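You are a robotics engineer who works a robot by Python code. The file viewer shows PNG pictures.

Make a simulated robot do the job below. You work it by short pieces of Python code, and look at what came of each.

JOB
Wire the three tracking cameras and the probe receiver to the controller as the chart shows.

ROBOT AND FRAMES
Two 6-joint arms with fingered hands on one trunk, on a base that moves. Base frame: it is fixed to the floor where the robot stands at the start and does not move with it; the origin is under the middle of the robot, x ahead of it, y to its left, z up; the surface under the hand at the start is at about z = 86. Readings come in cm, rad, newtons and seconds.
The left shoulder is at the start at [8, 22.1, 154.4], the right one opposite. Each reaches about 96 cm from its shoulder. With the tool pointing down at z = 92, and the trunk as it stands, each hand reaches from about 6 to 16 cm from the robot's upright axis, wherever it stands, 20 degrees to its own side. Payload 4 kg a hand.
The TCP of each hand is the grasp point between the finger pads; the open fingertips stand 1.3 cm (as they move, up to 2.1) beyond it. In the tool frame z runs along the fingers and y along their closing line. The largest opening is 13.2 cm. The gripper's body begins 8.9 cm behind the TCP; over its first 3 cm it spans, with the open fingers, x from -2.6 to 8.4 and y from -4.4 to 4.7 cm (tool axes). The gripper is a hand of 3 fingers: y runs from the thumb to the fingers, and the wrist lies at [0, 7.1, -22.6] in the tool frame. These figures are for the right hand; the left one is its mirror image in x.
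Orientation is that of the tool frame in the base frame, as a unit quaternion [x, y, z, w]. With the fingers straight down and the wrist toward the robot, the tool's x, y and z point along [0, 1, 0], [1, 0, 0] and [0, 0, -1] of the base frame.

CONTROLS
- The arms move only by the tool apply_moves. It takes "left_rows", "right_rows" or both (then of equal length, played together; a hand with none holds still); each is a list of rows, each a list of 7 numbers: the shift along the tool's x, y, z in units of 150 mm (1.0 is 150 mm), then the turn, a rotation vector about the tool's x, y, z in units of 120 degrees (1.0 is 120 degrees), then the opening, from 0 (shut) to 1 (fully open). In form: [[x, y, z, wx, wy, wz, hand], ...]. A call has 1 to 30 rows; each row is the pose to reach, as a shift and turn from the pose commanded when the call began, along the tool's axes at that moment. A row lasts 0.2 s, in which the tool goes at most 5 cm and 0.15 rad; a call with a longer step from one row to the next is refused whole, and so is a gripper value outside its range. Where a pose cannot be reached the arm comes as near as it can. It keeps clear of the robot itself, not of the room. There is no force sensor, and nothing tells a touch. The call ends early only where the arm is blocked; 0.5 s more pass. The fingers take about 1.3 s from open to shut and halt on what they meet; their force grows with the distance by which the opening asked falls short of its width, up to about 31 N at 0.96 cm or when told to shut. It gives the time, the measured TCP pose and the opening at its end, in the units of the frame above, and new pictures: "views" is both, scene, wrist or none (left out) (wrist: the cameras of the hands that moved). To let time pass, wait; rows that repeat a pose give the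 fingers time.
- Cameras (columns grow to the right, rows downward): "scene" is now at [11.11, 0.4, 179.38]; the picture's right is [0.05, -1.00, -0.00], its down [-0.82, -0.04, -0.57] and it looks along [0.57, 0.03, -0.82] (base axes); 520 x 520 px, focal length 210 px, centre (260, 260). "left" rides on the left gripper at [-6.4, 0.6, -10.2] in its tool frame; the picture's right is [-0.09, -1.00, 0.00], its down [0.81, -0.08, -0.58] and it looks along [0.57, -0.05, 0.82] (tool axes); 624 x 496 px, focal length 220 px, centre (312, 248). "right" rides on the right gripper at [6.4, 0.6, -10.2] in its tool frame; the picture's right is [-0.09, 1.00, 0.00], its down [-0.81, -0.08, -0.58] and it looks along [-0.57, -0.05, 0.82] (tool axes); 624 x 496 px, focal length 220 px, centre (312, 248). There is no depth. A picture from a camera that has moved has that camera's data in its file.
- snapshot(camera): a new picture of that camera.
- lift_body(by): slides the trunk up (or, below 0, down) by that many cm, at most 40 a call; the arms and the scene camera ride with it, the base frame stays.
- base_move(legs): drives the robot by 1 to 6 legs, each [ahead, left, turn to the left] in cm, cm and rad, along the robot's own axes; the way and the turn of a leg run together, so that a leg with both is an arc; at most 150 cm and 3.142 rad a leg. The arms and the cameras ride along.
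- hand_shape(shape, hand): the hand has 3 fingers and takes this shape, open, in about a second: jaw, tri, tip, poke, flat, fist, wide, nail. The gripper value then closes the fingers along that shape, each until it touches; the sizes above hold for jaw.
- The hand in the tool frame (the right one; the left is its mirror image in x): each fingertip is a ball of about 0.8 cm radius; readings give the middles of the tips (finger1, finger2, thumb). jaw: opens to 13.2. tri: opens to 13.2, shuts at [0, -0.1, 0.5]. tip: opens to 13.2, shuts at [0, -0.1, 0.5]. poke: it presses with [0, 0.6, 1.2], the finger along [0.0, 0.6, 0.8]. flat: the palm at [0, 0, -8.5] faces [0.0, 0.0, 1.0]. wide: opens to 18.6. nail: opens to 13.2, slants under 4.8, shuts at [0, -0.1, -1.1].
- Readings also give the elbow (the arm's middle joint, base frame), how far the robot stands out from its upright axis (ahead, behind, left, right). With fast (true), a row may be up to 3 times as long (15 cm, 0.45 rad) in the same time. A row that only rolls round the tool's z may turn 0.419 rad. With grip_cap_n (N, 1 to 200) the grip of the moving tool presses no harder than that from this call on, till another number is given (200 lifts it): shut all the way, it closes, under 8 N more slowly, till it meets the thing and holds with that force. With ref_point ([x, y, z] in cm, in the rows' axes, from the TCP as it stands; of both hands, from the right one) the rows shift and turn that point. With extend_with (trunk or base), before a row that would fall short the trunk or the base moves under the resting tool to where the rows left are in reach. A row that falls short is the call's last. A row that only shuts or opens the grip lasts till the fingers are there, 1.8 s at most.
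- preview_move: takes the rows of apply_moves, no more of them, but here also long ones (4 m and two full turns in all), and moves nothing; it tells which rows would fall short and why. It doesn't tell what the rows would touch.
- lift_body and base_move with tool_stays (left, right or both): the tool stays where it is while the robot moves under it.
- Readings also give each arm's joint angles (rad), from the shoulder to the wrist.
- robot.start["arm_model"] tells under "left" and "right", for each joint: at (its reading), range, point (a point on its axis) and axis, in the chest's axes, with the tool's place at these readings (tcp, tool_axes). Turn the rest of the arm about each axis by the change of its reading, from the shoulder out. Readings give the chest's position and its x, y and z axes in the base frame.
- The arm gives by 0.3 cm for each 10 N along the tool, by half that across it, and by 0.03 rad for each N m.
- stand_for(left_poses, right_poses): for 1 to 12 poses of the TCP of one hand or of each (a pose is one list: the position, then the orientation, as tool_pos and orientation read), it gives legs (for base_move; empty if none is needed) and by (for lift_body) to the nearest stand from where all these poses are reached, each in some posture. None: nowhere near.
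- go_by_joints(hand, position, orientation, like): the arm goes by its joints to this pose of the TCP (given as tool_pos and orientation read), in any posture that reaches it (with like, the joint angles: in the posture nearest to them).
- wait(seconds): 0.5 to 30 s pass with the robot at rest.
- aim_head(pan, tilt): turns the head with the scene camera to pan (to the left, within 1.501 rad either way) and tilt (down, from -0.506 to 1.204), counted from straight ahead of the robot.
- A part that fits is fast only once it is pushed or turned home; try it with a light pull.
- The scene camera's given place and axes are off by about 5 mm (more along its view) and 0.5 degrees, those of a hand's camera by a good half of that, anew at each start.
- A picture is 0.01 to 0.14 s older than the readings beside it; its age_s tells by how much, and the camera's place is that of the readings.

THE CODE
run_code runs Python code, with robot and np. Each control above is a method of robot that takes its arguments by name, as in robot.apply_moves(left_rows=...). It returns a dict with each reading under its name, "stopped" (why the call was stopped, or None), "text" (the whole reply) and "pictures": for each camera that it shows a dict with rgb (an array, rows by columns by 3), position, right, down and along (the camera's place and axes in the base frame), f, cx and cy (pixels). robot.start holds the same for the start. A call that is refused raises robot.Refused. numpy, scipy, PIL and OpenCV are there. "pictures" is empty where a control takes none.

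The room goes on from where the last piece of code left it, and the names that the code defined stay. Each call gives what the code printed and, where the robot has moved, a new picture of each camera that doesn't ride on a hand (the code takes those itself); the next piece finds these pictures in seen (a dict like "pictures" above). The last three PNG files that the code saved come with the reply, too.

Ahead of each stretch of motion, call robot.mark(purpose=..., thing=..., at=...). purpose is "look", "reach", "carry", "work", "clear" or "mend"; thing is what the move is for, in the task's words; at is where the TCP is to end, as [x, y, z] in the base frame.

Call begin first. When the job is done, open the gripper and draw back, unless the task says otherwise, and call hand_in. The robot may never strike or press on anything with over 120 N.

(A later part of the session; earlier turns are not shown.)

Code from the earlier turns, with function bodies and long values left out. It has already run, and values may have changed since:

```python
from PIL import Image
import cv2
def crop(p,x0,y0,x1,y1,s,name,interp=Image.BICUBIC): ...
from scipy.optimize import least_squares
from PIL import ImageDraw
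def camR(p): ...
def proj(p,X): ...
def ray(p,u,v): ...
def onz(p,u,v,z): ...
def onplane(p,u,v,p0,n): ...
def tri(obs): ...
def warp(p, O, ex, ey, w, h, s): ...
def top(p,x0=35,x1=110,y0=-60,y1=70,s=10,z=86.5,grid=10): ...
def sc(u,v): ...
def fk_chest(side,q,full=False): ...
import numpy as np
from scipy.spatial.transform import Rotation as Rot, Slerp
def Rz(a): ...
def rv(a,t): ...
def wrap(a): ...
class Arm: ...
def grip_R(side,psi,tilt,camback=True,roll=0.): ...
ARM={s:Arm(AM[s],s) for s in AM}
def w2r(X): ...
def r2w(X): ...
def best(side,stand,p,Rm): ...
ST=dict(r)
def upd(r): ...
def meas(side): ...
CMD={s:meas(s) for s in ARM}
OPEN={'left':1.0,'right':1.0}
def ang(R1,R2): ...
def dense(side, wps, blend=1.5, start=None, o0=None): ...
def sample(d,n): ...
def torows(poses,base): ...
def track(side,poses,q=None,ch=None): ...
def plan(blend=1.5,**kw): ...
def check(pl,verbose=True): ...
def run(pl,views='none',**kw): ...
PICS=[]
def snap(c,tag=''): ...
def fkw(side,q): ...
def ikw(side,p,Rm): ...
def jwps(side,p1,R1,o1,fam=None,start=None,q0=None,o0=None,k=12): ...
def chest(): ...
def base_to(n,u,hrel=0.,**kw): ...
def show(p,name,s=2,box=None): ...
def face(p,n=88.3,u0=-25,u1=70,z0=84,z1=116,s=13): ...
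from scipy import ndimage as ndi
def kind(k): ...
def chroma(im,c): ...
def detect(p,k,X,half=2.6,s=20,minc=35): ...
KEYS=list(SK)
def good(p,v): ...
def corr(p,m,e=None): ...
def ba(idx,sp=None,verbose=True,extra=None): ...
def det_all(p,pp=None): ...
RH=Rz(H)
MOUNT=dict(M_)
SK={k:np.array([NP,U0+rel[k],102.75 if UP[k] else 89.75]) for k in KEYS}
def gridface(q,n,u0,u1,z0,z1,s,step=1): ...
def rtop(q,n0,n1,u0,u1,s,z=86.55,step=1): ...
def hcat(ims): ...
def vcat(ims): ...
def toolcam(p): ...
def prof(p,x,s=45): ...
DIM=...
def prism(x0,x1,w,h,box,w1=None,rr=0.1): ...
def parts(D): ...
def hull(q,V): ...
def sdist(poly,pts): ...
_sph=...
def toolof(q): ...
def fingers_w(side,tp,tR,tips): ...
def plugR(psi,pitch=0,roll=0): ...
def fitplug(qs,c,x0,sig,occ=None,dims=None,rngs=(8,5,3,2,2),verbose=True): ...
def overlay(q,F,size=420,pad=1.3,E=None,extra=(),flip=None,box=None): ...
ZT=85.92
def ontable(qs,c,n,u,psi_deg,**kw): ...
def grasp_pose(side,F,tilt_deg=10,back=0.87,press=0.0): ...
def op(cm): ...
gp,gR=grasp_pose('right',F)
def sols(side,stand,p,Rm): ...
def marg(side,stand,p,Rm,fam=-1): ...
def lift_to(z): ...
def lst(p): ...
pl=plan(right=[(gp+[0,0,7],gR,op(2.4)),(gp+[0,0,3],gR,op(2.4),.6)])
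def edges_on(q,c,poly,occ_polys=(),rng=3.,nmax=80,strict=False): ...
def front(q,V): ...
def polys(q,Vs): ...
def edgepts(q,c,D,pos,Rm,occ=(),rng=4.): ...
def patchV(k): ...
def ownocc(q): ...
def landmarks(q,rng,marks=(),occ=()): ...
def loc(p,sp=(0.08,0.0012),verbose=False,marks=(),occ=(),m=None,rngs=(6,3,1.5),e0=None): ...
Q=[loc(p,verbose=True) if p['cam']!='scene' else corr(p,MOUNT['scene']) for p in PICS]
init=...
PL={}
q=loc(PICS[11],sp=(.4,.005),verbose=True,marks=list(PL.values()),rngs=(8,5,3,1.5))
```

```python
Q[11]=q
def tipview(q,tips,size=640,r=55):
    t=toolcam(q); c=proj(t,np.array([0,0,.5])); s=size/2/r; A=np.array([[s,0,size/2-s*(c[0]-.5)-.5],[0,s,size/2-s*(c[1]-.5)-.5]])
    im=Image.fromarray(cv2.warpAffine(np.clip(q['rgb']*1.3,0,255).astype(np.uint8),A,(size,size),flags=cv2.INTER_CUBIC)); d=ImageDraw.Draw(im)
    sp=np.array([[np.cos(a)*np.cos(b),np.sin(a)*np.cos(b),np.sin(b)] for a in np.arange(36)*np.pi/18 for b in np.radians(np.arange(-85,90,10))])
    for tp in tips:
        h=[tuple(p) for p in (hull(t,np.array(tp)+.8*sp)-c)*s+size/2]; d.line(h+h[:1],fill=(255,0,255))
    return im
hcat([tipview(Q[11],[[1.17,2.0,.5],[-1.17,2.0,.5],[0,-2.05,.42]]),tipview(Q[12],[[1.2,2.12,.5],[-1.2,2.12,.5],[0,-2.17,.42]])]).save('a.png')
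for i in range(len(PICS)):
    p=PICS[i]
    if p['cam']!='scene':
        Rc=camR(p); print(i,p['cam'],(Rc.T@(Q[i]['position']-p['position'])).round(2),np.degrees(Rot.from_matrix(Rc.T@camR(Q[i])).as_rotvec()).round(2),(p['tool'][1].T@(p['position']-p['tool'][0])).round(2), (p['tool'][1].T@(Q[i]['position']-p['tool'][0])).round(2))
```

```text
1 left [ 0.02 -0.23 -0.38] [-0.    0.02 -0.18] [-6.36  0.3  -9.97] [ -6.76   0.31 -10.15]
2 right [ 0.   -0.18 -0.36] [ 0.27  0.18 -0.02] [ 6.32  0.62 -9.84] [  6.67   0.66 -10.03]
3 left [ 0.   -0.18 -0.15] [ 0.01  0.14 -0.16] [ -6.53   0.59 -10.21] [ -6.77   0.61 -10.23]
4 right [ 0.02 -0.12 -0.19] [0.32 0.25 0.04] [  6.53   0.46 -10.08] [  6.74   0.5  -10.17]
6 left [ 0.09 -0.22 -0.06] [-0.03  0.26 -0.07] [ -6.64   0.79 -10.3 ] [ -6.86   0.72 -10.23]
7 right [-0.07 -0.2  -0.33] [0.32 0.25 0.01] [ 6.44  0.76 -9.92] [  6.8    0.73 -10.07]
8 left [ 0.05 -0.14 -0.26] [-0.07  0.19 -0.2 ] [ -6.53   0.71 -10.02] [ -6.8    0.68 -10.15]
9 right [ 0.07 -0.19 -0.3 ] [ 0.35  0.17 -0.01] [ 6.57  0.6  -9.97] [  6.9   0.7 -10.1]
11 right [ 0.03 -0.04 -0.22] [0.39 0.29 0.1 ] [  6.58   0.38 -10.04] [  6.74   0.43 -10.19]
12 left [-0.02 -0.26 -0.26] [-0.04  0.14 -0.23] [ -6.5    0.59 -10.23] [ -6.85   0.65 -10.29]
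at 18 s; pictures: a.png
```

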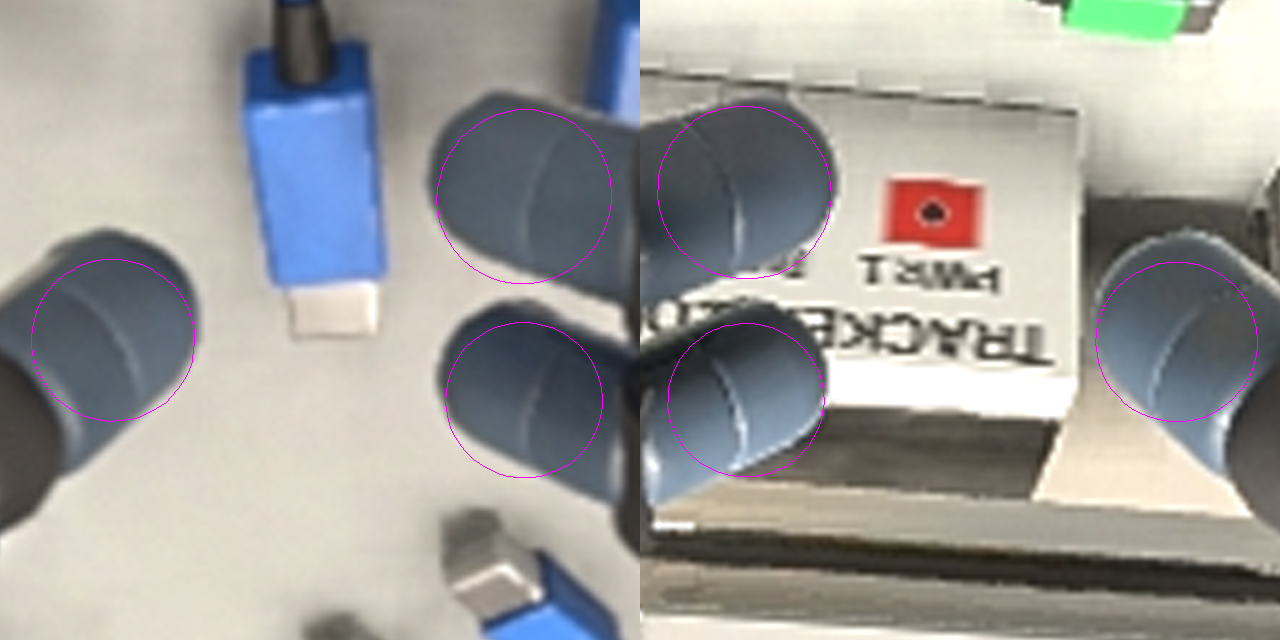

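```python
def delta(side,q):
    tp,tR=toolof(q); return tp-CMD[side][0],tR@CMD[side][1].T
dp,dR=delta('right',Q[11]); print(w2r(dp),np.degrees(w2r(Rot.from_matrix(dR).as_rotvec())))
gp,gR=grasp_pose('right',PL['B3a'],10,back=0.72,press=0.12)
pl=plan(right=[(gp-dp,gR,op(2.4),.35)],blend=1.)
if check(pl):
    r=run(pl)
    marks=[PL[k] for k in PL if k!='B3a']
    q=loc(snap('right','down'),sp=(.2,.002),verbose=True,marks=marks,rngs=(5,3,1.5),e0=Q[11]['e'])
    dp2,dR2=delta('right',q); print(w2r(dp2),np.degrees(w2r(Rot.from_matrix(dR2).as_rotvec())),ST['right_fingertips'])
    hcat([tipview(q,ST['right_fingertips']),overlay(q,PL['B3a'],640,pad=2)]).save('a.png')
```

```text
[ 0.022  0.043 -0.006] [ 0.065  0.207 -0.044]
right rows 4 min margin [1.76 1.23 0.97 2.79 1.05 0.02] max step 0.03 end q [ 0.1   0.08  0.    1.51  0.07 -0.88 -2.98]
right t 19.6 rig [75.85  3.53 87.63] err [-0.09  0.27  0.32] rot [-0.14  0.11 -0.46] open 2.46
loc right 13 8 pts 361 e [0.02 0.17 0.12] [ 0.03  0.03 -0.06] sd [0.021 0.012 0.006] bias 0.26 rms 0.26
[-0.103  0.152  0.294] [-0.056  0.226 -0.513] [[1.17, 1.92, 0.32], [-1.12, 2.05, 0.55], [0.0, -2.16, 0.38]]
at 20 s; pictures: scene, a.png
```

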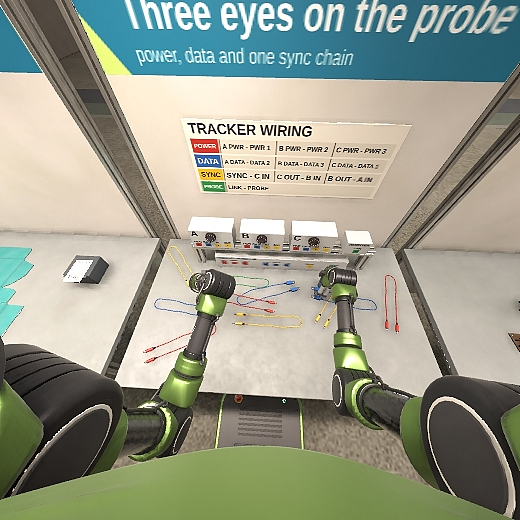

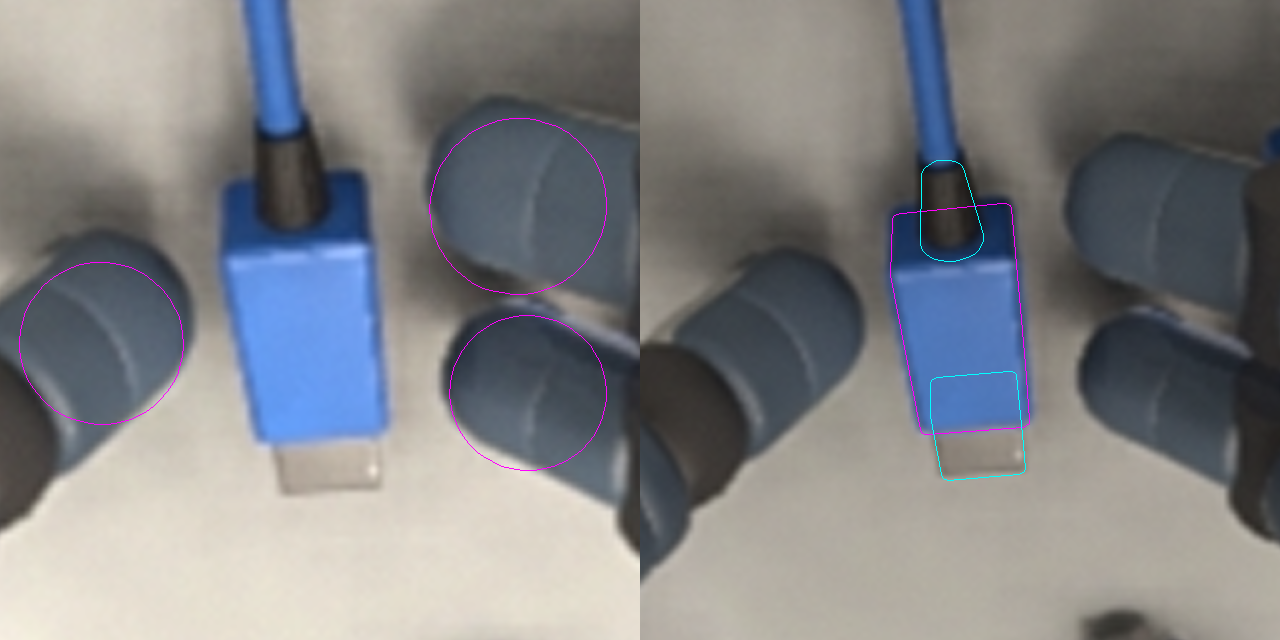

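```python
FZ=0.3
def fingers_w(side,tp,tR,tips):
    out=[]
    for t in tips:
        t=np.array(t)+[0,0,FZ]; sg=1 if len(out)<6 else -1; j1=t+[0,sg*1.25,-1.85]; j2=t+[0,sg*2.75,-4.6]; j3=np.array([t[0],sg*2.9,-8.8])
        for a,b,ra,rb in ((t,j1,.83,.92),(j1,j2,.95,1.1),(j2,j3,1.1,1.1)): out.append(np.vstack([a+ra*_sph,b+rb*_sph])@tR.T+tp)
    return out
def tipview(q,tips,size=640,r=55):
    t=toolcam(q); c=proj(t,np.array([0,0,.5])); s=size/2/r; A=np.array([[s,0,size/2-s*(c[0]-.5)-.5],[0,s,size/2-s*(c[1]-.5)-.5]])
    im=Image.fromarray(cv2.warpAffine(np.clip(q['rgb']*1.2,0,255).astype(np.uint8),A,(size,size),flags=cv2.INTER_CUBIC)); d=ImageDraw.Draw(im)
    sp=np.array([[np.cos(a)*np.cos(b),np.sin(a)*np.cos(b),np.sin(b)] for a in np.arange(36)*np.pi/18 for b in np.radians(np.arange(-85,90,10))])
    for tp in tips:
        h=[tuple(p) for p in (hull(t,np.array(tp)+[0,0,FZ]+.8*sp)-c)*s+size/2]; d.line(h+h[:1],fill=(255,0,255))
    return im
d=PL['B3a']['R'][:,0]; p1=CMD['right'][0]+[0,0,.36]-d*.15
r=run({'right':[(p1,gR,op(2.4)),(p1,gR,0.)]},grip_cap_n=20)
q=loc(snap('right','closed'),sp=(.2,.002),verbose=True,marks=marks,rngs=(5,3,1.5),e0=Q[11]['e'])
dp2,dR2=delta('right',q); print(w2r(dp2),np.degrees(w2r(Rot.from_matrix(dR2).as_rotvec())),ST['right_fingertips'])
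F=fitplug([q],'b',PL['B3a']['x'],[.3,.3,.05,.2,.03,.05],occ=[ownocc(q)])
hcat([tipview(q,ST['right_fingertips']),overlay(q,F,640,pad=2,E=F['E'][0])]).save('a.png')
```

```text
right t 21.1 rig [75.82  3.15 87.63] err [-0.08  0.04 -0.04] rot [-0.07 -0.17  0.03] open 0.93
loc right 14 9 pts 386 e [ 0.07  0.13 -0.11] [0.05 0.17 0.03] sd [0.024 0.013 0.006] bias 0.3 rms 0.27
[0.08  0.122 0.02 ] [ 0.011 -0.031  0.1  ] [[1.19, 1.18, 0.52], [-1.14, 1.45, 0.48], [-0.06, -1.07, 0.3]]
b mid [76.07  3.84 86.63] ypr [67.4  0.5 -8.5] sd [0.03 0.08 0.1 ] [0.8 2.  2. ] n [46] rms 0.27
at 21 s; pictures: scene, a.png
```

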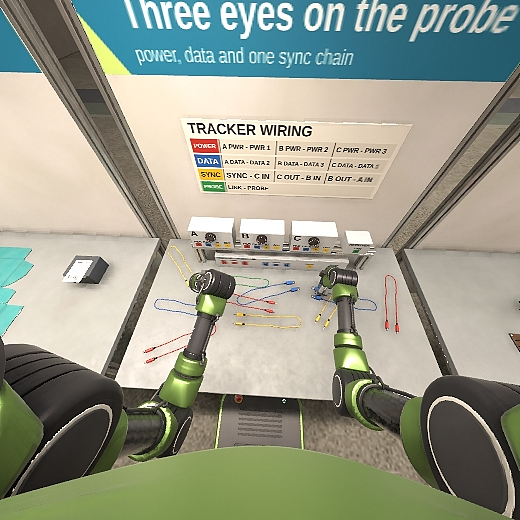

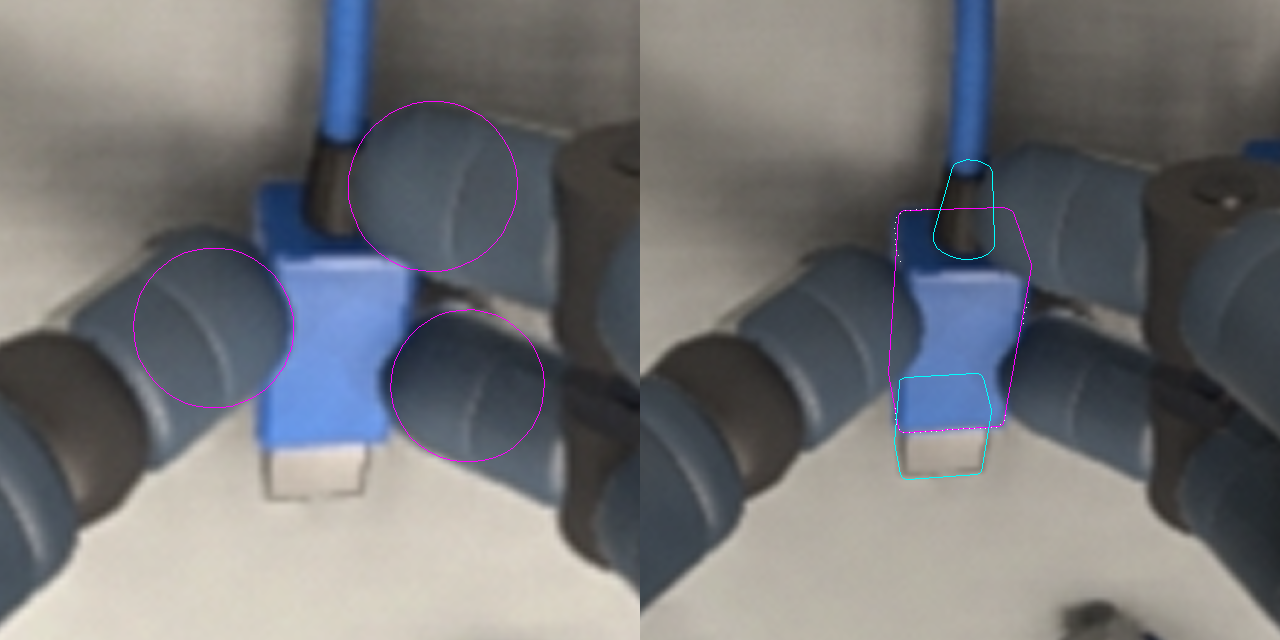

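```python
def inhand(q,F):
    tp,tR=toolof(q); return tR.T@(F['pos']-tp),tR.T@F['R']
def xof(pos,Rm,D):
    y,p,r=Rot.from_matrix(RH.T@Rm).as_euler('ZYX'); return np.r_[w2r(pos-Rm[:,0]*D['L']/2),y,-p,r]
def predict(q,G,c):
    tp,tR=toolof(q); return xof(tp+tR@G[0],tR@G[1],DIM[c])
G=inhand(q,F); print(G[0],np.degrees(Rot.from_matrix(G[1]).as_euler('ZYX')))
robot.mark(purpose='carry',thing='blue DATA cord, first plug',at=lst(r2w(SK['DATA 1']+[-4,0,1])))
p1=CMD['right'][0]+[0,0,4.5]
pl=plan(right=[(p1,gR,0.,.3)],blend=1.); r=run(pl)
q=loc(snap('right','lifted'),sp=(.2,.002),verbose=True,marks=marks,rngs=(5,3,1.5),e0=Q[11]['e'])
print(ST['right_fingertips'])
F=fitplug([q],'b',predict(q,G,'b'),[.3,.3,.3,.2,.15,.15],occ=[ownocc(q)])
G=inhand(q,F); print(G[0],np.degrees(Rot.from_matrix(G[1]).as_euler('ZYX')))
hcat([tipview(q,ST['right_fingertips']),overlay(q,F,640,pad=2,E=F['E'][0])]).save('a.png')
hcat([tipview(Q[9],[[1.2,2.03,-1.4],[-1.2,2.03,-1.4],[0,-2.2,-1.45]],r=70),tipview(Q[2],[],r=170)]).save('b.png')
```

```text
[-1.685 -0.175  1.363] [-170.005   -9.33   169.846]
right t 22.6 rig [76.15  3.11 92.21] err [0.25 0.   0.04] rot [-0.07 -0.17  0.03] open 0.68
loc right 15 10 pts 533 e [ 0.32  0.14 -0.16] [0.24 0.51 0.21] sd [0.02  0.012 0.006] bias 0.24 rms 0.37
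[[1.17, 0.38, 0.12], [-1.2, 1.31, 0.65], [-0.06, -0.31, 0.0]]
b mid [76.34  3.81 91.05] ypr [ 77.2  -0.5 -14. ] sd [0.3  0.23 0.22] [11.1  8.3  9.2] n [11] rms 0.17
[-1.703  0.044  1.388] [-179.737  -10.535  165.551]
at 23 s; pictures: scene, a.png, b.png
```

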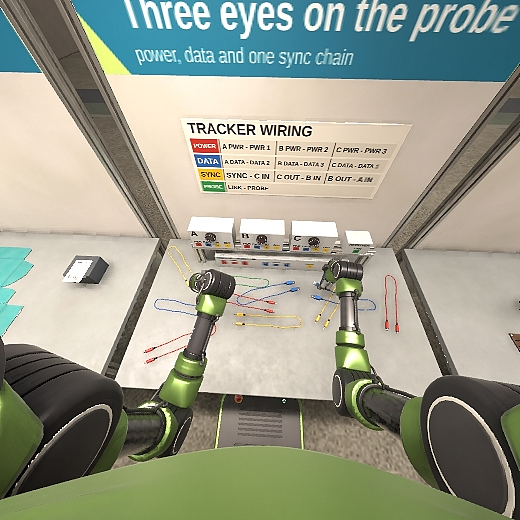

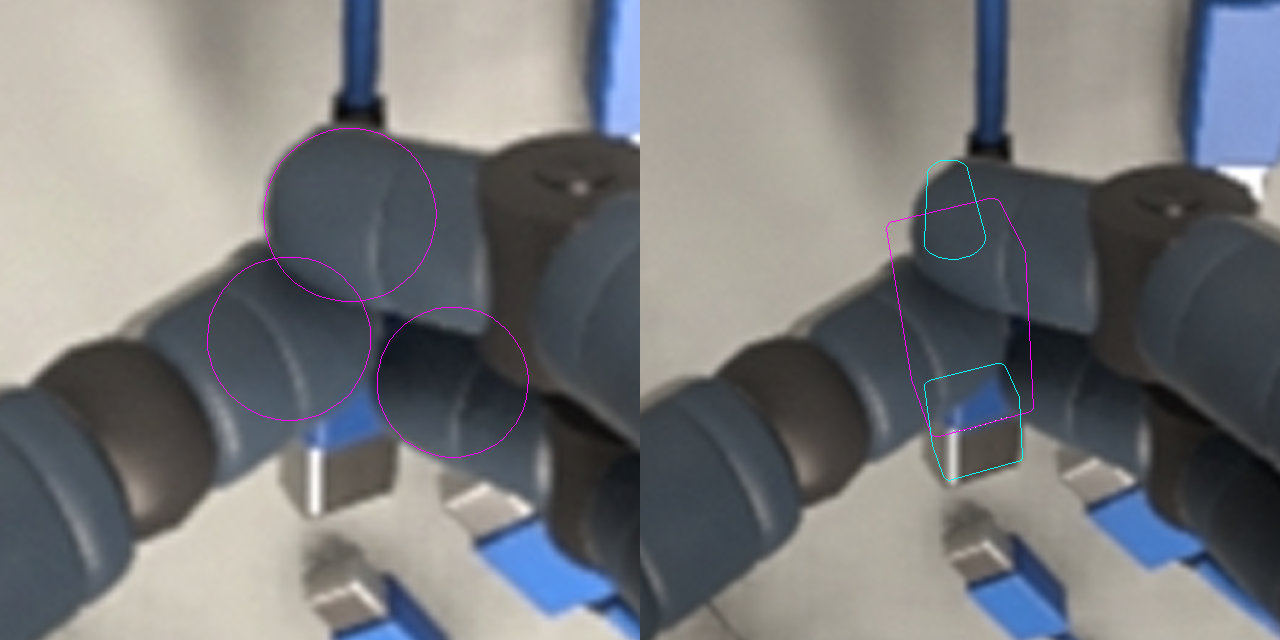

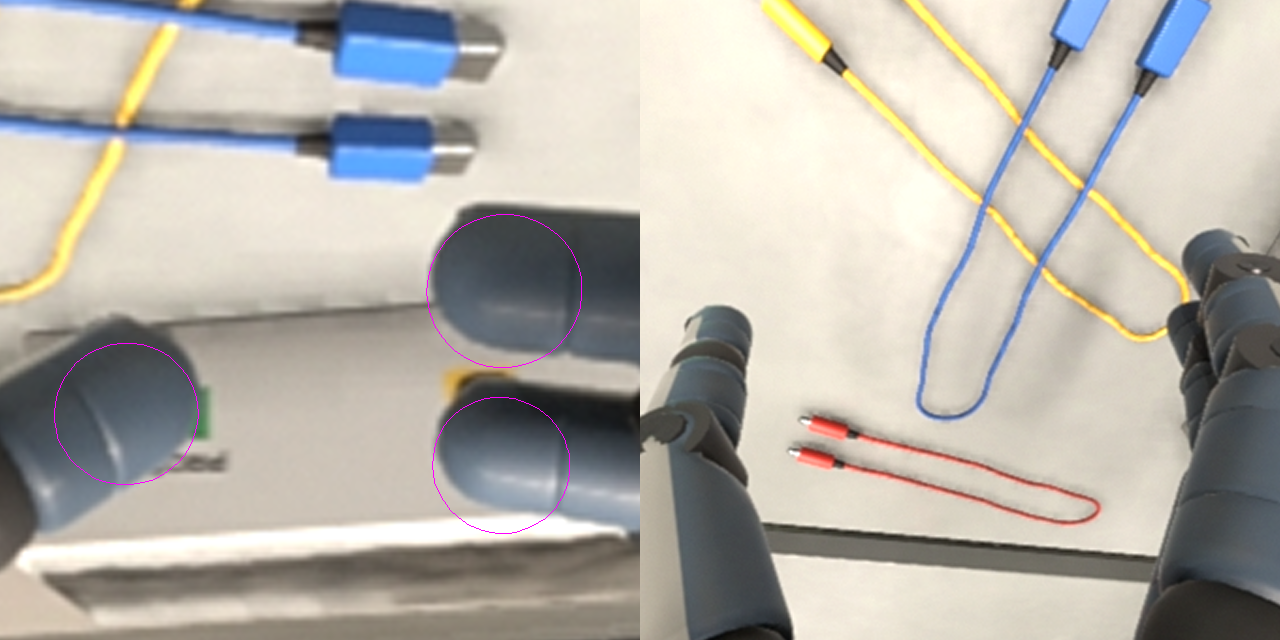

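```python
Fb=ontable([q],'b',72.05,4.31,74)
def pinch_frame(side,c,theta_deg,wid=None):
    """tool-frame axes (forward, left, up) of a plug pinched between the thumb and the camera-side finger"""
    D=(DIM[c]['w'] if wid is None else wid)+1.6-0.25; sx=1 if side=='right' else -1
    dy=np.sqrt(D*D-1.2**2); a=np.array([sx*1.2,dy,0.1]); a/=np.linalg.norm(a)
    b=np.array([sx*a[1],-abs(a[0]),0]); b/=np.linalg.norm(b); z=np.cross(b,a)*sx
    t=np.radians(theta_deg); fw=z*np.sin(t)-b*np.cos(t); up=-z*np.cos(t)-b*np.sin(t)
    return np.array([fw,np.cross(up,fw),up]).T,dy
def pinch_pose(side,c,pos,Rm,theta,back,hgt,cy=0.0):
    M,dy=pinch_frame(side,c,theta); sx=1 if side=='right' else -1
    mid=np.array([sx*.6,cy,.45]); tR=Rm@M.T
    return pos+Rm@np.array([-back,0,hgt])-tR@mid,tR
ims=[]
for c in 'by':
  row=[]
  for th in (35,45,55):
    M,dy=pinch_frame('right',c,th); back=.85+2.4*dy/np.hypot(dy,1.2)*np.cos(np.radians(th))
    tp,tR=pinch_pose('right',c,np.zeros(3),np.eye(3),th,back,.3)
    tips=[[1.2,dy/2,.5],[-1.2,.5,.3],[0,-dy/2,.4]]
    print(c,th,'back',round(back,2),'tips',(np.array(tips)@tR.T+tp).round(2).tolist(),'cam',(tR@np.array([6.7,.65,-10.1])+tp).round(1),'corner',(tR@np.array([8.4,-1.5,-8.9])+tp).round(1),'wrist',(tR@ARM['right'].w+tp).round(1))
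    t=toolcam(q); im=Image.new('RGB',(420,420),'white'); d=ImageDraw.Draw(im); cc=proj(t,np.array([0,0,.5])); T=lambda h:[tuple(p) for p in (h-cc)*3.5+210]
    for k,col in (('nose','gray'),('body','blue'),('boot','black')): d.polygon(T(hull(t,(parts(DIM[c])[k]-tp)@tR)),fill=col)
    FZ=0.1
    for V in fingers_w('right',np.zeros(3),np.eye(3),tips):
        if front(t,V): h=T(hull(t,V)); d.line(h+h[:1],fill='red')
    row.append(im)
  ims.append(hcat(row))
vcat(ims).save('a.png')
for psi in (77,60,45):
  for th in (40,50):
    tp,tR=pinch_pose('right','b',PL['B3a']['pos'],plugR(np.radians(psi)),th,2.2,.25); print(psi,th,[x.round(2).tolist() for x in ikw('right',tp,tR) if x[5]<0])
for k in ('DATA 1','C DATA'):
    tp,tR=pinch_pose('right','b',r2w(SK[k]),plugR(0),45,2.2,.25); print(k,[x.round(2).tolist() for x in ikw('right',tp,tR) if x[5]<0])
show(snap('left'),'b.png')
```

```text
b mid [71.9   4.56 86.2 ] ypr [76.2  0.2  0. ] sd [0.02 0.07 0.1 ] [0.6 1.1 0.1] n [104] rms 0.6
b 35 back 2.62 tips [[-2.62, 1.38, 0.3], [-1.19, -0.34, 1.47], [-2.62, -1.38, 0.3]] cam [-13.    2.9   6. ] corner [-14.3   1.7   3.6] wrist [-13.    5.3  21.4]
b 45 back 2.38 tips [[-2.38, 1.38, 0.3], [-1.17, -0.34, 1.7], [-2.38, -1.38, 0.3]] cam [-13.6   2.9   4.2] corner [-14.5   1.7   1.5] wrist [-16.2   5.3  19.3]
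b 55 back 2.09 tips [[-2.09, 1.38, 0.3], [-1.15, -0.34, 1.88], [-2.09, -1.38, 0.3]] cam [-13.8   2.9   2.2] corner [-14.2   1.7  -0.6] wrist [-19.    5.3  16.6]
y 35 back 2.54 tips [[-2.54, 1.18, 0.3], [-1.14, -0.5, 1.44], [-2.54, -1.18, 0.3]] cam [-12.7   3.2   6.2] corner [-14.1   2.3   3.8] wrist [-12.5   4.8  21.7]
y 45 back 2.31 tips [[-2.31, 1.18, 0.3], [-1.13, -0.5, 1.67], [-2.31, -1.18, 0.3]] cam [-13.3   3.2   4.4] corner [-14.3   2.3   1.7] wrist [-15.8   4.8  19.6]
y 55 back 2.03 tips [[-2.03, 1.18, 0.3], [-1.11, -0.5, 1.85], [-2.03, -1.18, 0.3]] cam [-13.6   3.2   2.4] corner [-14.1   2.3  -0.4] wrist [-18.7   4.8  17. ]
77 40 [[0.3, 0.14, 0.0, 1.36, 0.42, -0.95, -2.71]]
77 50 [[0.38, 0.17, 0.0, 1.26, 0.66, -0.95, -2.84]]
60 40 [[0.26, 0.03, 0.0, 1.5, 0.18, -0.87, -2.28]]
60 50 [[0.34, 0.02, 0.0, 1.44, 0.45, -0.8, -2.45]]
45 40 [[0.18, -0.05, 0.0, 1.58, -0.1, -0.87, -1.84]]
45 50 [[0.26, -0.09, 0.0, 1.55, 0.14, -0.71, -1.97]]
DATA 1 [[-0.58, 0.4, 0.0, 1.07, -0.72, -1.49, -0.24]]
C DATA [[-0.25, 0.2, 0.0, 1.72, -0.67, -1.64, -0.78]]
at 23 s; pictures: a.png, b.png
```

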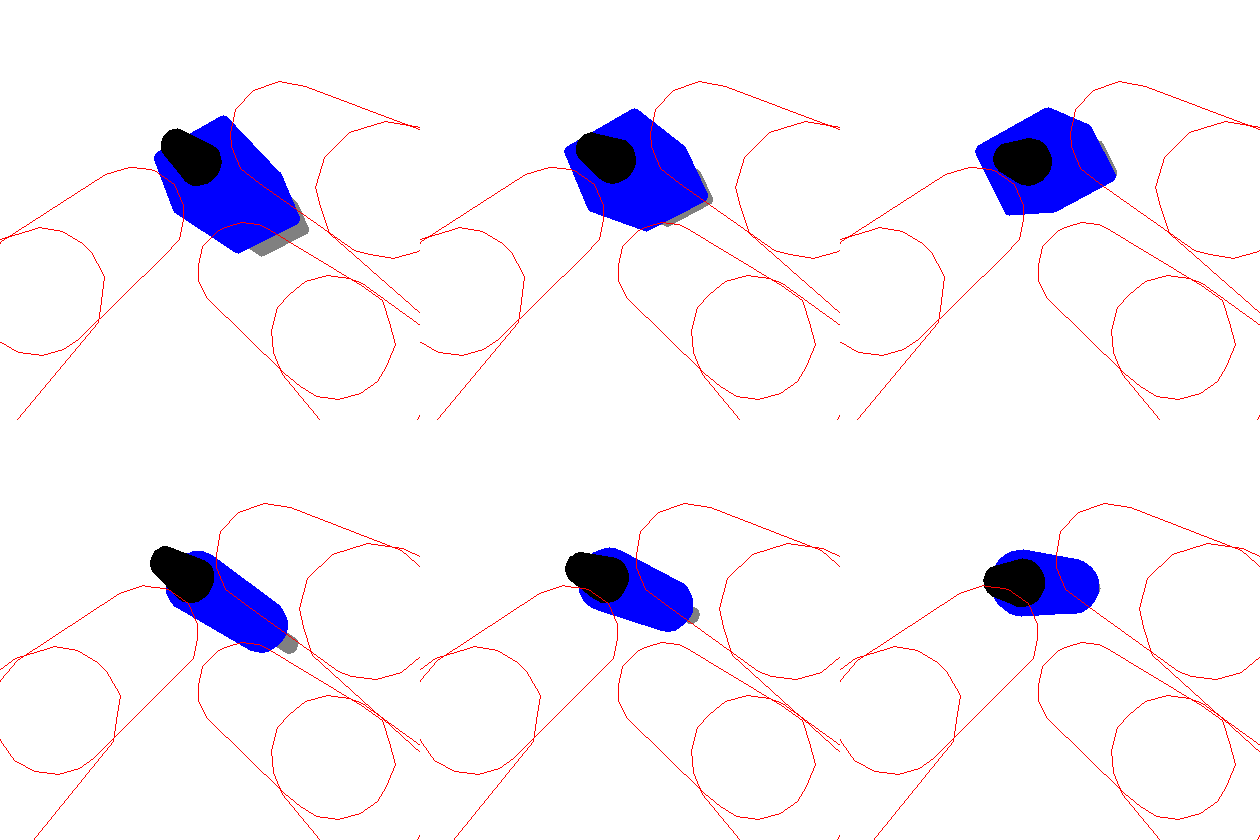

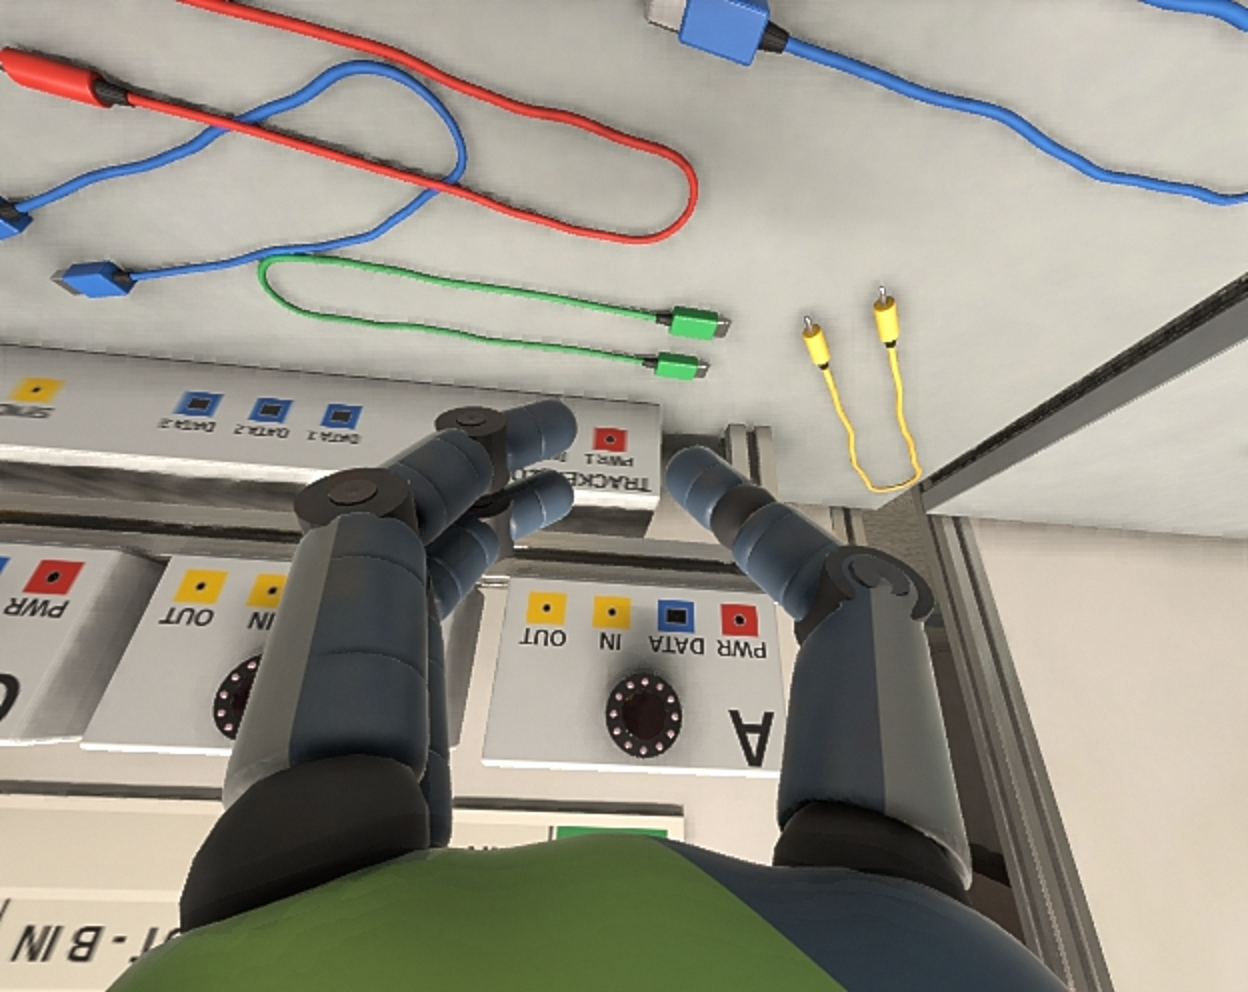

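```python
FZ=0.1
def fingers_w(side,tp,tR,tips):
    out=[]
    for i,t in enumerate(tips):
        t=np.array(t)+[0,0,FZ]
        j1=t+([0,1.5,-1.6] if i<2 else [0,-1.3,-1.5]); j2=t+([0,2.5,-4.9] if i<2 else [0,-2.9,-4.8]); j3=np.array([t[0],2.9 if i<2 else -2.9,-8.8])
        for a,b,ra,rb in ((t,j1,.85,.95),(j1,j2,.97,1.1),(j2,j3,1.1,1.1)): out.append(np.vstack([a+ra*_sph,b+rb*_sph])@tR.T+tp)
    return out
p1=r2w([76.7,3.6,88.25]); R1=Rz(np.radians(-10))@gR
robot.mark(purpose='mend',thing='blue DATA cord, first plug',at=lst(p1))
r=run(plan(right=[(p1,R1,0.,.35)],blend=1.))
r=run({'right':[(p1,R1,op(2.6))]})
marks=[PL[k] for k in PL if k[:2]!='B3']
q=loc(snap('right','setdown'),sp=(.2,.002),verbose=True,marks=marks,rngs=(5,3,1.5),e0=Q[11]['e'])
F=ontable([q],'b',77,4.2,67,occ=[ownocc(q)])
hcat([tipview(q,ST['right_fingertips']),overlay(q,F,640,pad=2,E=F['E'][0])]).save('a.png')
```

```text
right t 24.1 rig [76.82  3.64 88.5 ] err [0.12 0.04 0.25] rot [ 0.35  0.   -0.13] open 0.68
right t 25.1 rig [76.97  3.68 88.39] err [0.27 0.08 0.14] rot [ 0.19  0.02 -0.14] open 2.62
loc right 17 12 pts 423 e [-0.07  0.09 -0.05] [ 0.02  0.22 -0.12] sd [0.012 0.008 0.009] bias 0.16 rms 0.25
b mid [77.16  4.38 86.79] ypr [63.2 -3.2  0. ] sd [0.02 0.05 0.06] [0.3 1.3 0.1] n [106] rms 0.23
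at 25 s; pictures: scene, a.png
```

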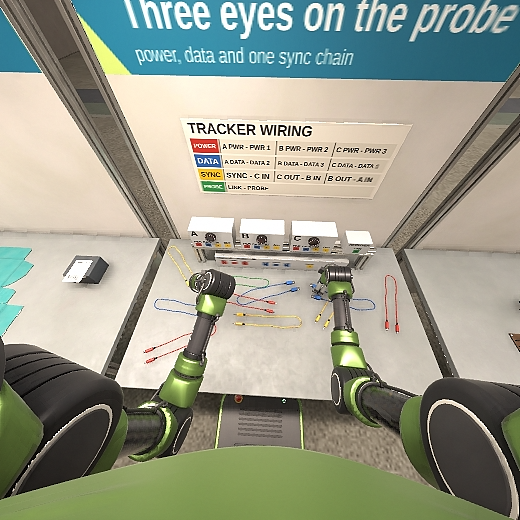

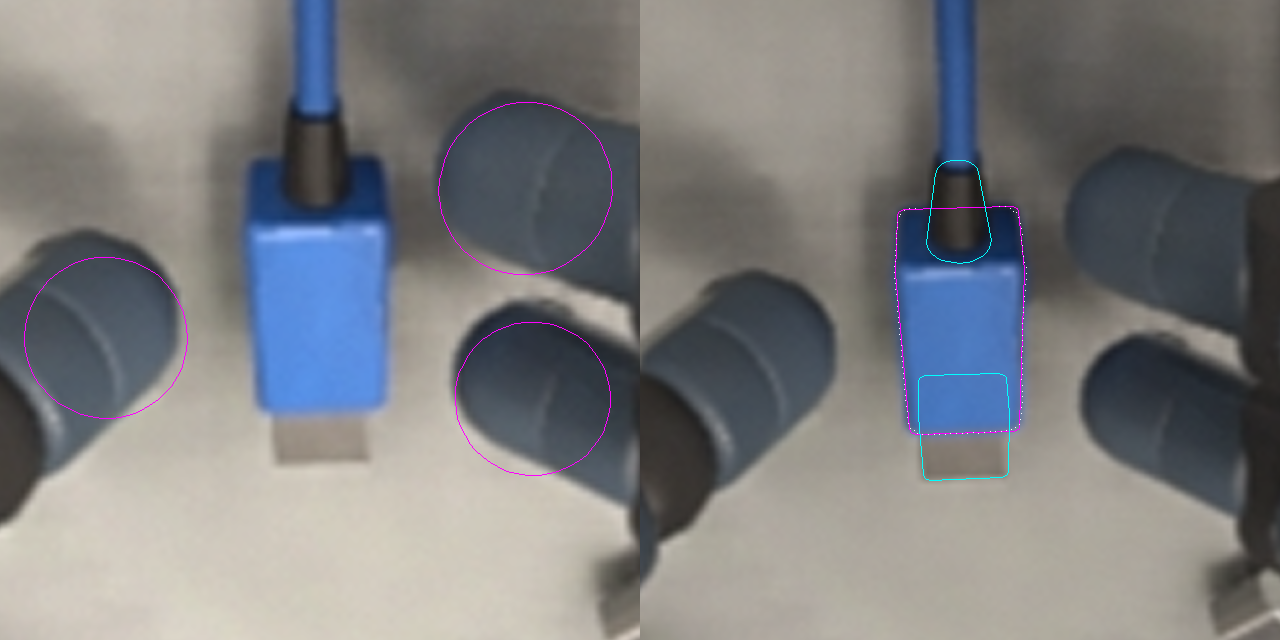

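```python
Q+= [None]*(len(PICS)-len(Q)); Q[17]=q
Q[13]=loc(PICS[13],sp=(.2,.002),marks=[PL[k] for k in PL if k[:2]!='B3'],rngs=(5,3,1.5),e0=Q[11]['e'],verbose=True)
BIAS={'left':0.05,'right':0.25}
def fitplug(qs,c,x0,sig,occ=None,dims=None,rngs=(8,5,3,2,1.5),verbose=True,sb=0.08,extra=None,xs=None,esd=.6):
    """x = n,u,z of the body's middle, heading, pitch up, roll (rig frame)"""
    x0=np.array(x0,float); xm=np.r_[x0,np.zeros(3),BIAS['left'],BIAS['right']]; sig=np.r_[sig,dims if dims is not None else [1e-4]*3,sb,sb]; D0=DIM[c]; x=xm.copy()
    if xs is not None: x[:6]=xs
    def un(x):
        D=dict(D0); D['L']+=x[6]; D['w']+=x[7]; D['h']+=x[8] if D['box'] else x[7]
        Rm=plugR(*x[3:6]); return D,r2w(x[:3])+Rm[:,0]*D['L']/2,Rm
    for rng in rngs:
        D,pos,Rm=un(x); E=[edgepts(q,c,D,pos,Rm,occ[i] if occ else (),rng) for i,q in enumerate(qs)]
        def f(y):
            x=xm+y*sig; D,pos,Rm=un(x); V=parts(D)['body']@Rm.T+pos
            return np.concatenate([(sdist(hull(q,V),e)-x[9 if q['cam']=='left' else 10])/esd for q,e in zip(qs,E) if len(e)]+([extra(D,pos,Rm)] if extra else [])+[y])
        nE=sum(len(e) for e in E)
        def loss(z):
            r=np.vstack([2*(np.sqrt(1+z)-1),(1+z)**-.5,-.5*(1+z)**-1.5]); r[:,nE:]=np.vstack([z,np.ones_like(z),np.zeros_like(z)])[:,nE:]; return r
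        so=least_squares(f,(x-xm)/sig,loss=loss); x=xm+so.x*sig
    cov=np.linalg.inv(so.jac.T@so.jac)*np.outer(sig,sig); sd=np.sqrt(np.diag(cov)); D,pos,Rm=un(x)
    if verbose: print(c,'mid',x[:3].round(2),'ypr',np.degrees(x[3:6]).round(1),'sd',sd[:3].round(2),np.degrees(sd[3:6]).round(1),'n',[len(e) for e in E],'rms',round(float(so.fun[:nE].std()*esd),2) if nE else 0,'bias',x[9:].round(2),*(['dims',round(D['L'],2),round(D['w'],2),round(D['h'],2)] if dims is not None else []))
    return dict(x=x[:6],pos=pos,R=Rm,D=D,E=E,c=c,sd=sd,cov=cov)
qs=[Q[i] for i in (2,3,4,6,7,9,11,13)]
F=fitplug(qs,'b',PL['B3a']['x'],[1,1,.2,.3,.005,.001],occ=[ownocc(q_) for q_ in qs],dims=[.2,.2,.2],sb=.5,rngs=(3,2,1.5))
qs=[Q[i] for i in (1,6,8,12)]
F=fitplug(qs,'b',PL['B1a']['x'],[1,1,.2,.3,.005,.001],occ=[ownocc(q_) for q_ in qs],dims=[.2,.2,.2],sb=.5,rngs=(3,2,1.5))
qs=[Q[i] for i in (2,3,4,7,9,11,13,17)]
F=fitplug(qs,'y',PL['Y3a']['x'],[1,1,.2,.3,.005,.001],occ=[ownocc(q_) for q_ in qs],dims=[.2,.2,.2],sb=.5,rngs=(3,2,1.5))
qs=[Q[i] for i in (1,3,4,6,7,8,9,12)]
F=fitplug(qs,'r',PL['R2a']['x'],[1,1,.2,.3,.005,.001],occ=[ownocc(q_) for q_ in qs],dims=[.2,.2,.2],sb=.5,rngs=(3,2,1.5))
F=fitplug([Q[17]],'b',[77.16,4.6,86.5,1.1,0,0],[1,1,.01,.3,.005,.001],occ=[ownocc(Q[17])],dims=[.2,.2,.2],sb=.01,rngs=(3,2,1.5))
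```

```text
loc right 13 8 pts 361 e [0.02 0.17 0.12] [ 0.03  0.03 -0.06] sd [0.021 0.012 0.006] bias 0.26 rms 0.26
b mid [76.11  3.95 86.49] ypr [77.5 -1.2  0. ] sd [0.   0.01 0.01] [0.2 0.3 0.1] n [109, 38, 37, 40, 55, 61, 107, 107] rms 0.25 bias [-0.12 -0.3 ] dims 2.71 1.48 1.17
b mid [64.12 50.63 86.38] ypr [-98.9   0.9  -0. ] sd [0.01 0.01 0.02] [0.3 0.3 0.1] n [34, 76, 89, 57] rms 0.22 bias [0.06 0.25] dims 2.64 1.42 1.28
y mid [62.32  5.06 86.4 ] ypr [146.4   0.2  -0. ] sd [0.01 0.   0.01] [0.1 0.2 0.1] n [106, 38, 54, 95, 111, 98, 99, 45] rms 0.3 bias [-0.17 -0.21] dims 2.79 1.07 1.07
r mid [68.47 24.85 86.46] ypr [-99.6   0.   -0. ] sd [0.01 0.01 0.01] [0.3 0.3 0.1] n [0, 35, 23, 75, 65, 93, 74, 89] rms 0.25 bias [-0.11 -0.15] dims 2.77 1.11 1.11
b mid [77.27  4.6  86.5 ] ypr [63.2 -0.   0. ] sd [0.01 0.02 0.01] [0.3 0.3 0.1] n [106] rms 0.2 bias [0.05 0.25] dims 2.56 1.43 1.24
at 25 s; pictures: none, as the robot has not moved
```

```python
BIAS={'left':0.15,'right':0.5}
DIM['b'].update(L=2.6); DIM['r'].update(L=2.78); DIM['y'].update(L=2.78)
def ontable(qs,c,n,u,psi_deg,**kw):
    kw.setdefault('occ',[ownocc(q) for q in qs]); kw.setdefault('sb',.3)
    return fitplug(qs,c,[n,u,ZT+DIM[c]['h']/2,np.radians(psi_deg),0,0],[1,1,.015,.3,.005,.001],**kw)
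F=ontable([Q[17]],'b',77.27,4.6,63); PL['B3a']=F
def pinch_pose(side,c,pos,Rm,theta,back,hgt,cy=0.0):
    M,dy=pinch_frame(side,c,theta); sx=1 if side=='right' else -1
    mid=np.array([sx*.6,cy,.45+FZ]); tR=Rm@M.T
    return pos+Rm@np.array([-back,0,hgt])-tR@mid,tR
def tocmd(dl,p,Rm): return p-dl[0],dl[1].T@Rm
dl=delta('right',Q[17]); print(w2r(dl[0]),np.degrees(w2r(Rot.from_matrix(dl[1]).as_rotvec())))
gp,gR=tocmd(dl,*pinch_pose('right','b',F['pos'],F['R'],45,2.05,.25))
p0,R0=CMD['right']
pl=plan(right=[(p0+[0,0,1.2],R0,op(2.6),.5),(gp+[0,0,2.2],gR,op(2.0),.8),(gp+[0,0,1.2],gR,op(2.0),.3)],blend=1.)
robot.mark(purpose='reach',thing='blue DATA cord, first plug',at=lst(gp))
if check(pl):
    r=run(pl)
    q=loc(snap('right','hover2'),sp=(.15,.002),verbose=True,marks=marks,rngs=(6,3,1.5))
    dl=delta('right',q); print(w2r(dl[0]),np.degrees(w2r(Rot.from_matrix(dl[1]).as_rotvec())),ST['right_fingertips'])
    F2=ontable([q],'b',77.27,4.6,63)
    tp,tR=toolof(q); print('tips in plug frame',((np.array(ST['right_fingertips'])+[0,0,FZ])@tR.T+tp-F2['pos'])@F2['R'])
    show(q,'b.png');hcat([tipview(q,ST['right_fingertips']),overlay(q,F2,640,pad=2,E=F2['E'][0])]).save('a.png')
```

```text
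b mid [77.26  4.58 86.52] ypr [63.2 -0.1  0. ] sd [0.01 0.02 0.01] [0.3 0.3 0.1] n [106] rms 0.22 bias [0.15 0.42]
[0.192 0.225 0.065] [ 0.11   0.222 -0.225]
right rows 10 min margin [1.57 1.22 1.   2.52 1.06 0.3 ] max step 0.06 end q [ 0.29  0.07  0.    1.45  0.34 -0.87 -2.42]
right t 27.6 rig [77.09  3.59 88.77] err [0.11 0.03 0.1 ] rot [-0.03 -0.13 -0.14] open 1.93
loc right 18 12 pts 396 e [ 0.14  0.18 -0.02] [-0.04  0.06  0.05] sd [0.011 0.01  0.009] bias -0.04 rms 0.2
[ 0.254 -0.082  0.065] [-0.128 -0.108 -0.052] [[1.2, 1.92, 0.68], [-1.18, 1.83, 0.59], [0.05, -1.94, 0.35]]
b mid [77.21  4.52 86.52] ypr [62.6 -0.2  0. ] sd [0.02 0.03 0.01] [0.4 0.3 0.1] n [98] rms 0.28 bias [0.15 0.18]
tips in plug frame [[-1.92   1.776  1.532]
 [-0.455  0.683  3.061]
 [-2.462 -2.217  1.232]]
at 28 s; pictures: scene, b.png, a.png
```

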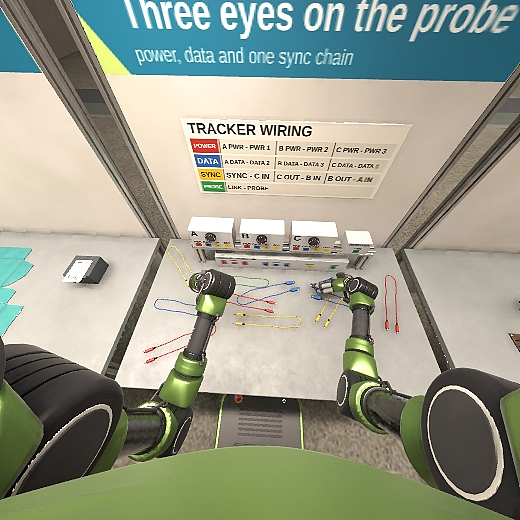

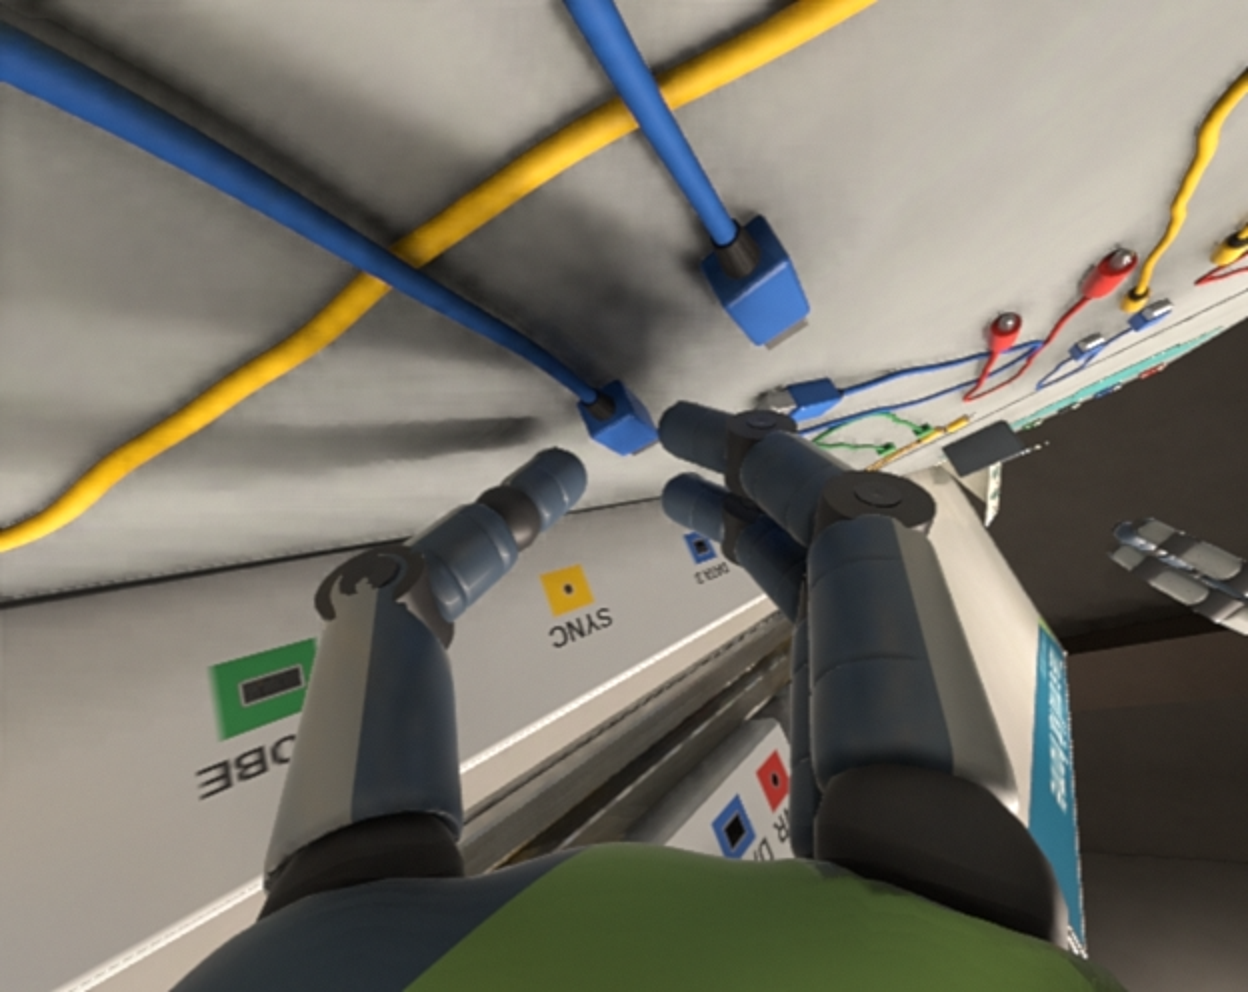

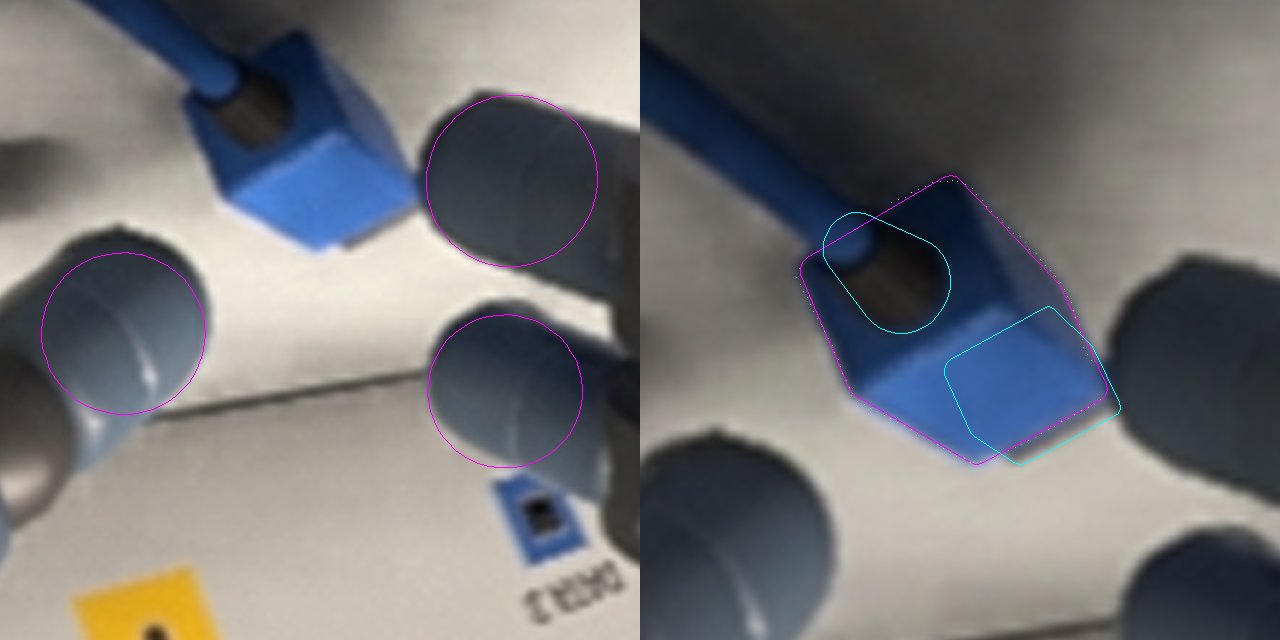

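```python
PL['B3b']=ontable([q],'b',71.9,4.3,76); 
gp,gR=tocmd(dl,*pinch_pose('right','b',F2['pos'],F2['R'],45,2.05,.25))
r=run(plan(right=[(gp+[0,0,.15],gR,op(2.0),.15)],blend=.6))
q=loc(snap('right','down2'),sp=(.15,.002),verbose=True,marks=marks+[PL['B3b']],rngs=(6,3,1.5))
dl2=delta('right',q); print(w2r(dl2[0]),np.degrees(w2r(Rot.from_matrix(dl2[1]).as_rotvec())),ST['right_fingertips'])
def tipsrel(q,F):
    tp,tR=toolof(q); return ((np.array(q['st'][q['cam']+'_fingertips'])+[0,0,FZ])@tR.T+tp-F['pos'])@F['R']
print(tipsrel(q,F2))
hcat([tipview(q,ST['right_fingertips']),overlay(q,F2,640,pad=2)]).save('a.png')
```

```text
b mid [71.87  4.27 86.52] ypr [75.7 -0.4 -0. ] sd [0.01 0.03 0.01] [0.2 0.2 0.1] n [106] rms 0.21 bias [0.15 0.44]
right t 28.7 rig [77.11  3.7  88.02] err [ 0.25 -0.11  0.4 ] rot [-0.03 -0.53  0.09] open 1.92
loc right 19 13 pts 458 e [ 0.03  0.12 -0.06] [-0.06  0.1   0.02] sd [0.005 0.006 0.007] bias 0.02 rms 0.25
[ 0.319 -0.156  0.346] [ 0.032 -0.359  0.038] [[1.2, 1.92, 0.68], [-1.18, 1.83, 0.59], [-0.08, -1.84, 0.41]]
[[-1.766  1.904  0.777]
 [-0.319  0.788  2.307]
 [-2.194 -2.047  0.529]]
at 29 s; pictures: scene, a.png
```

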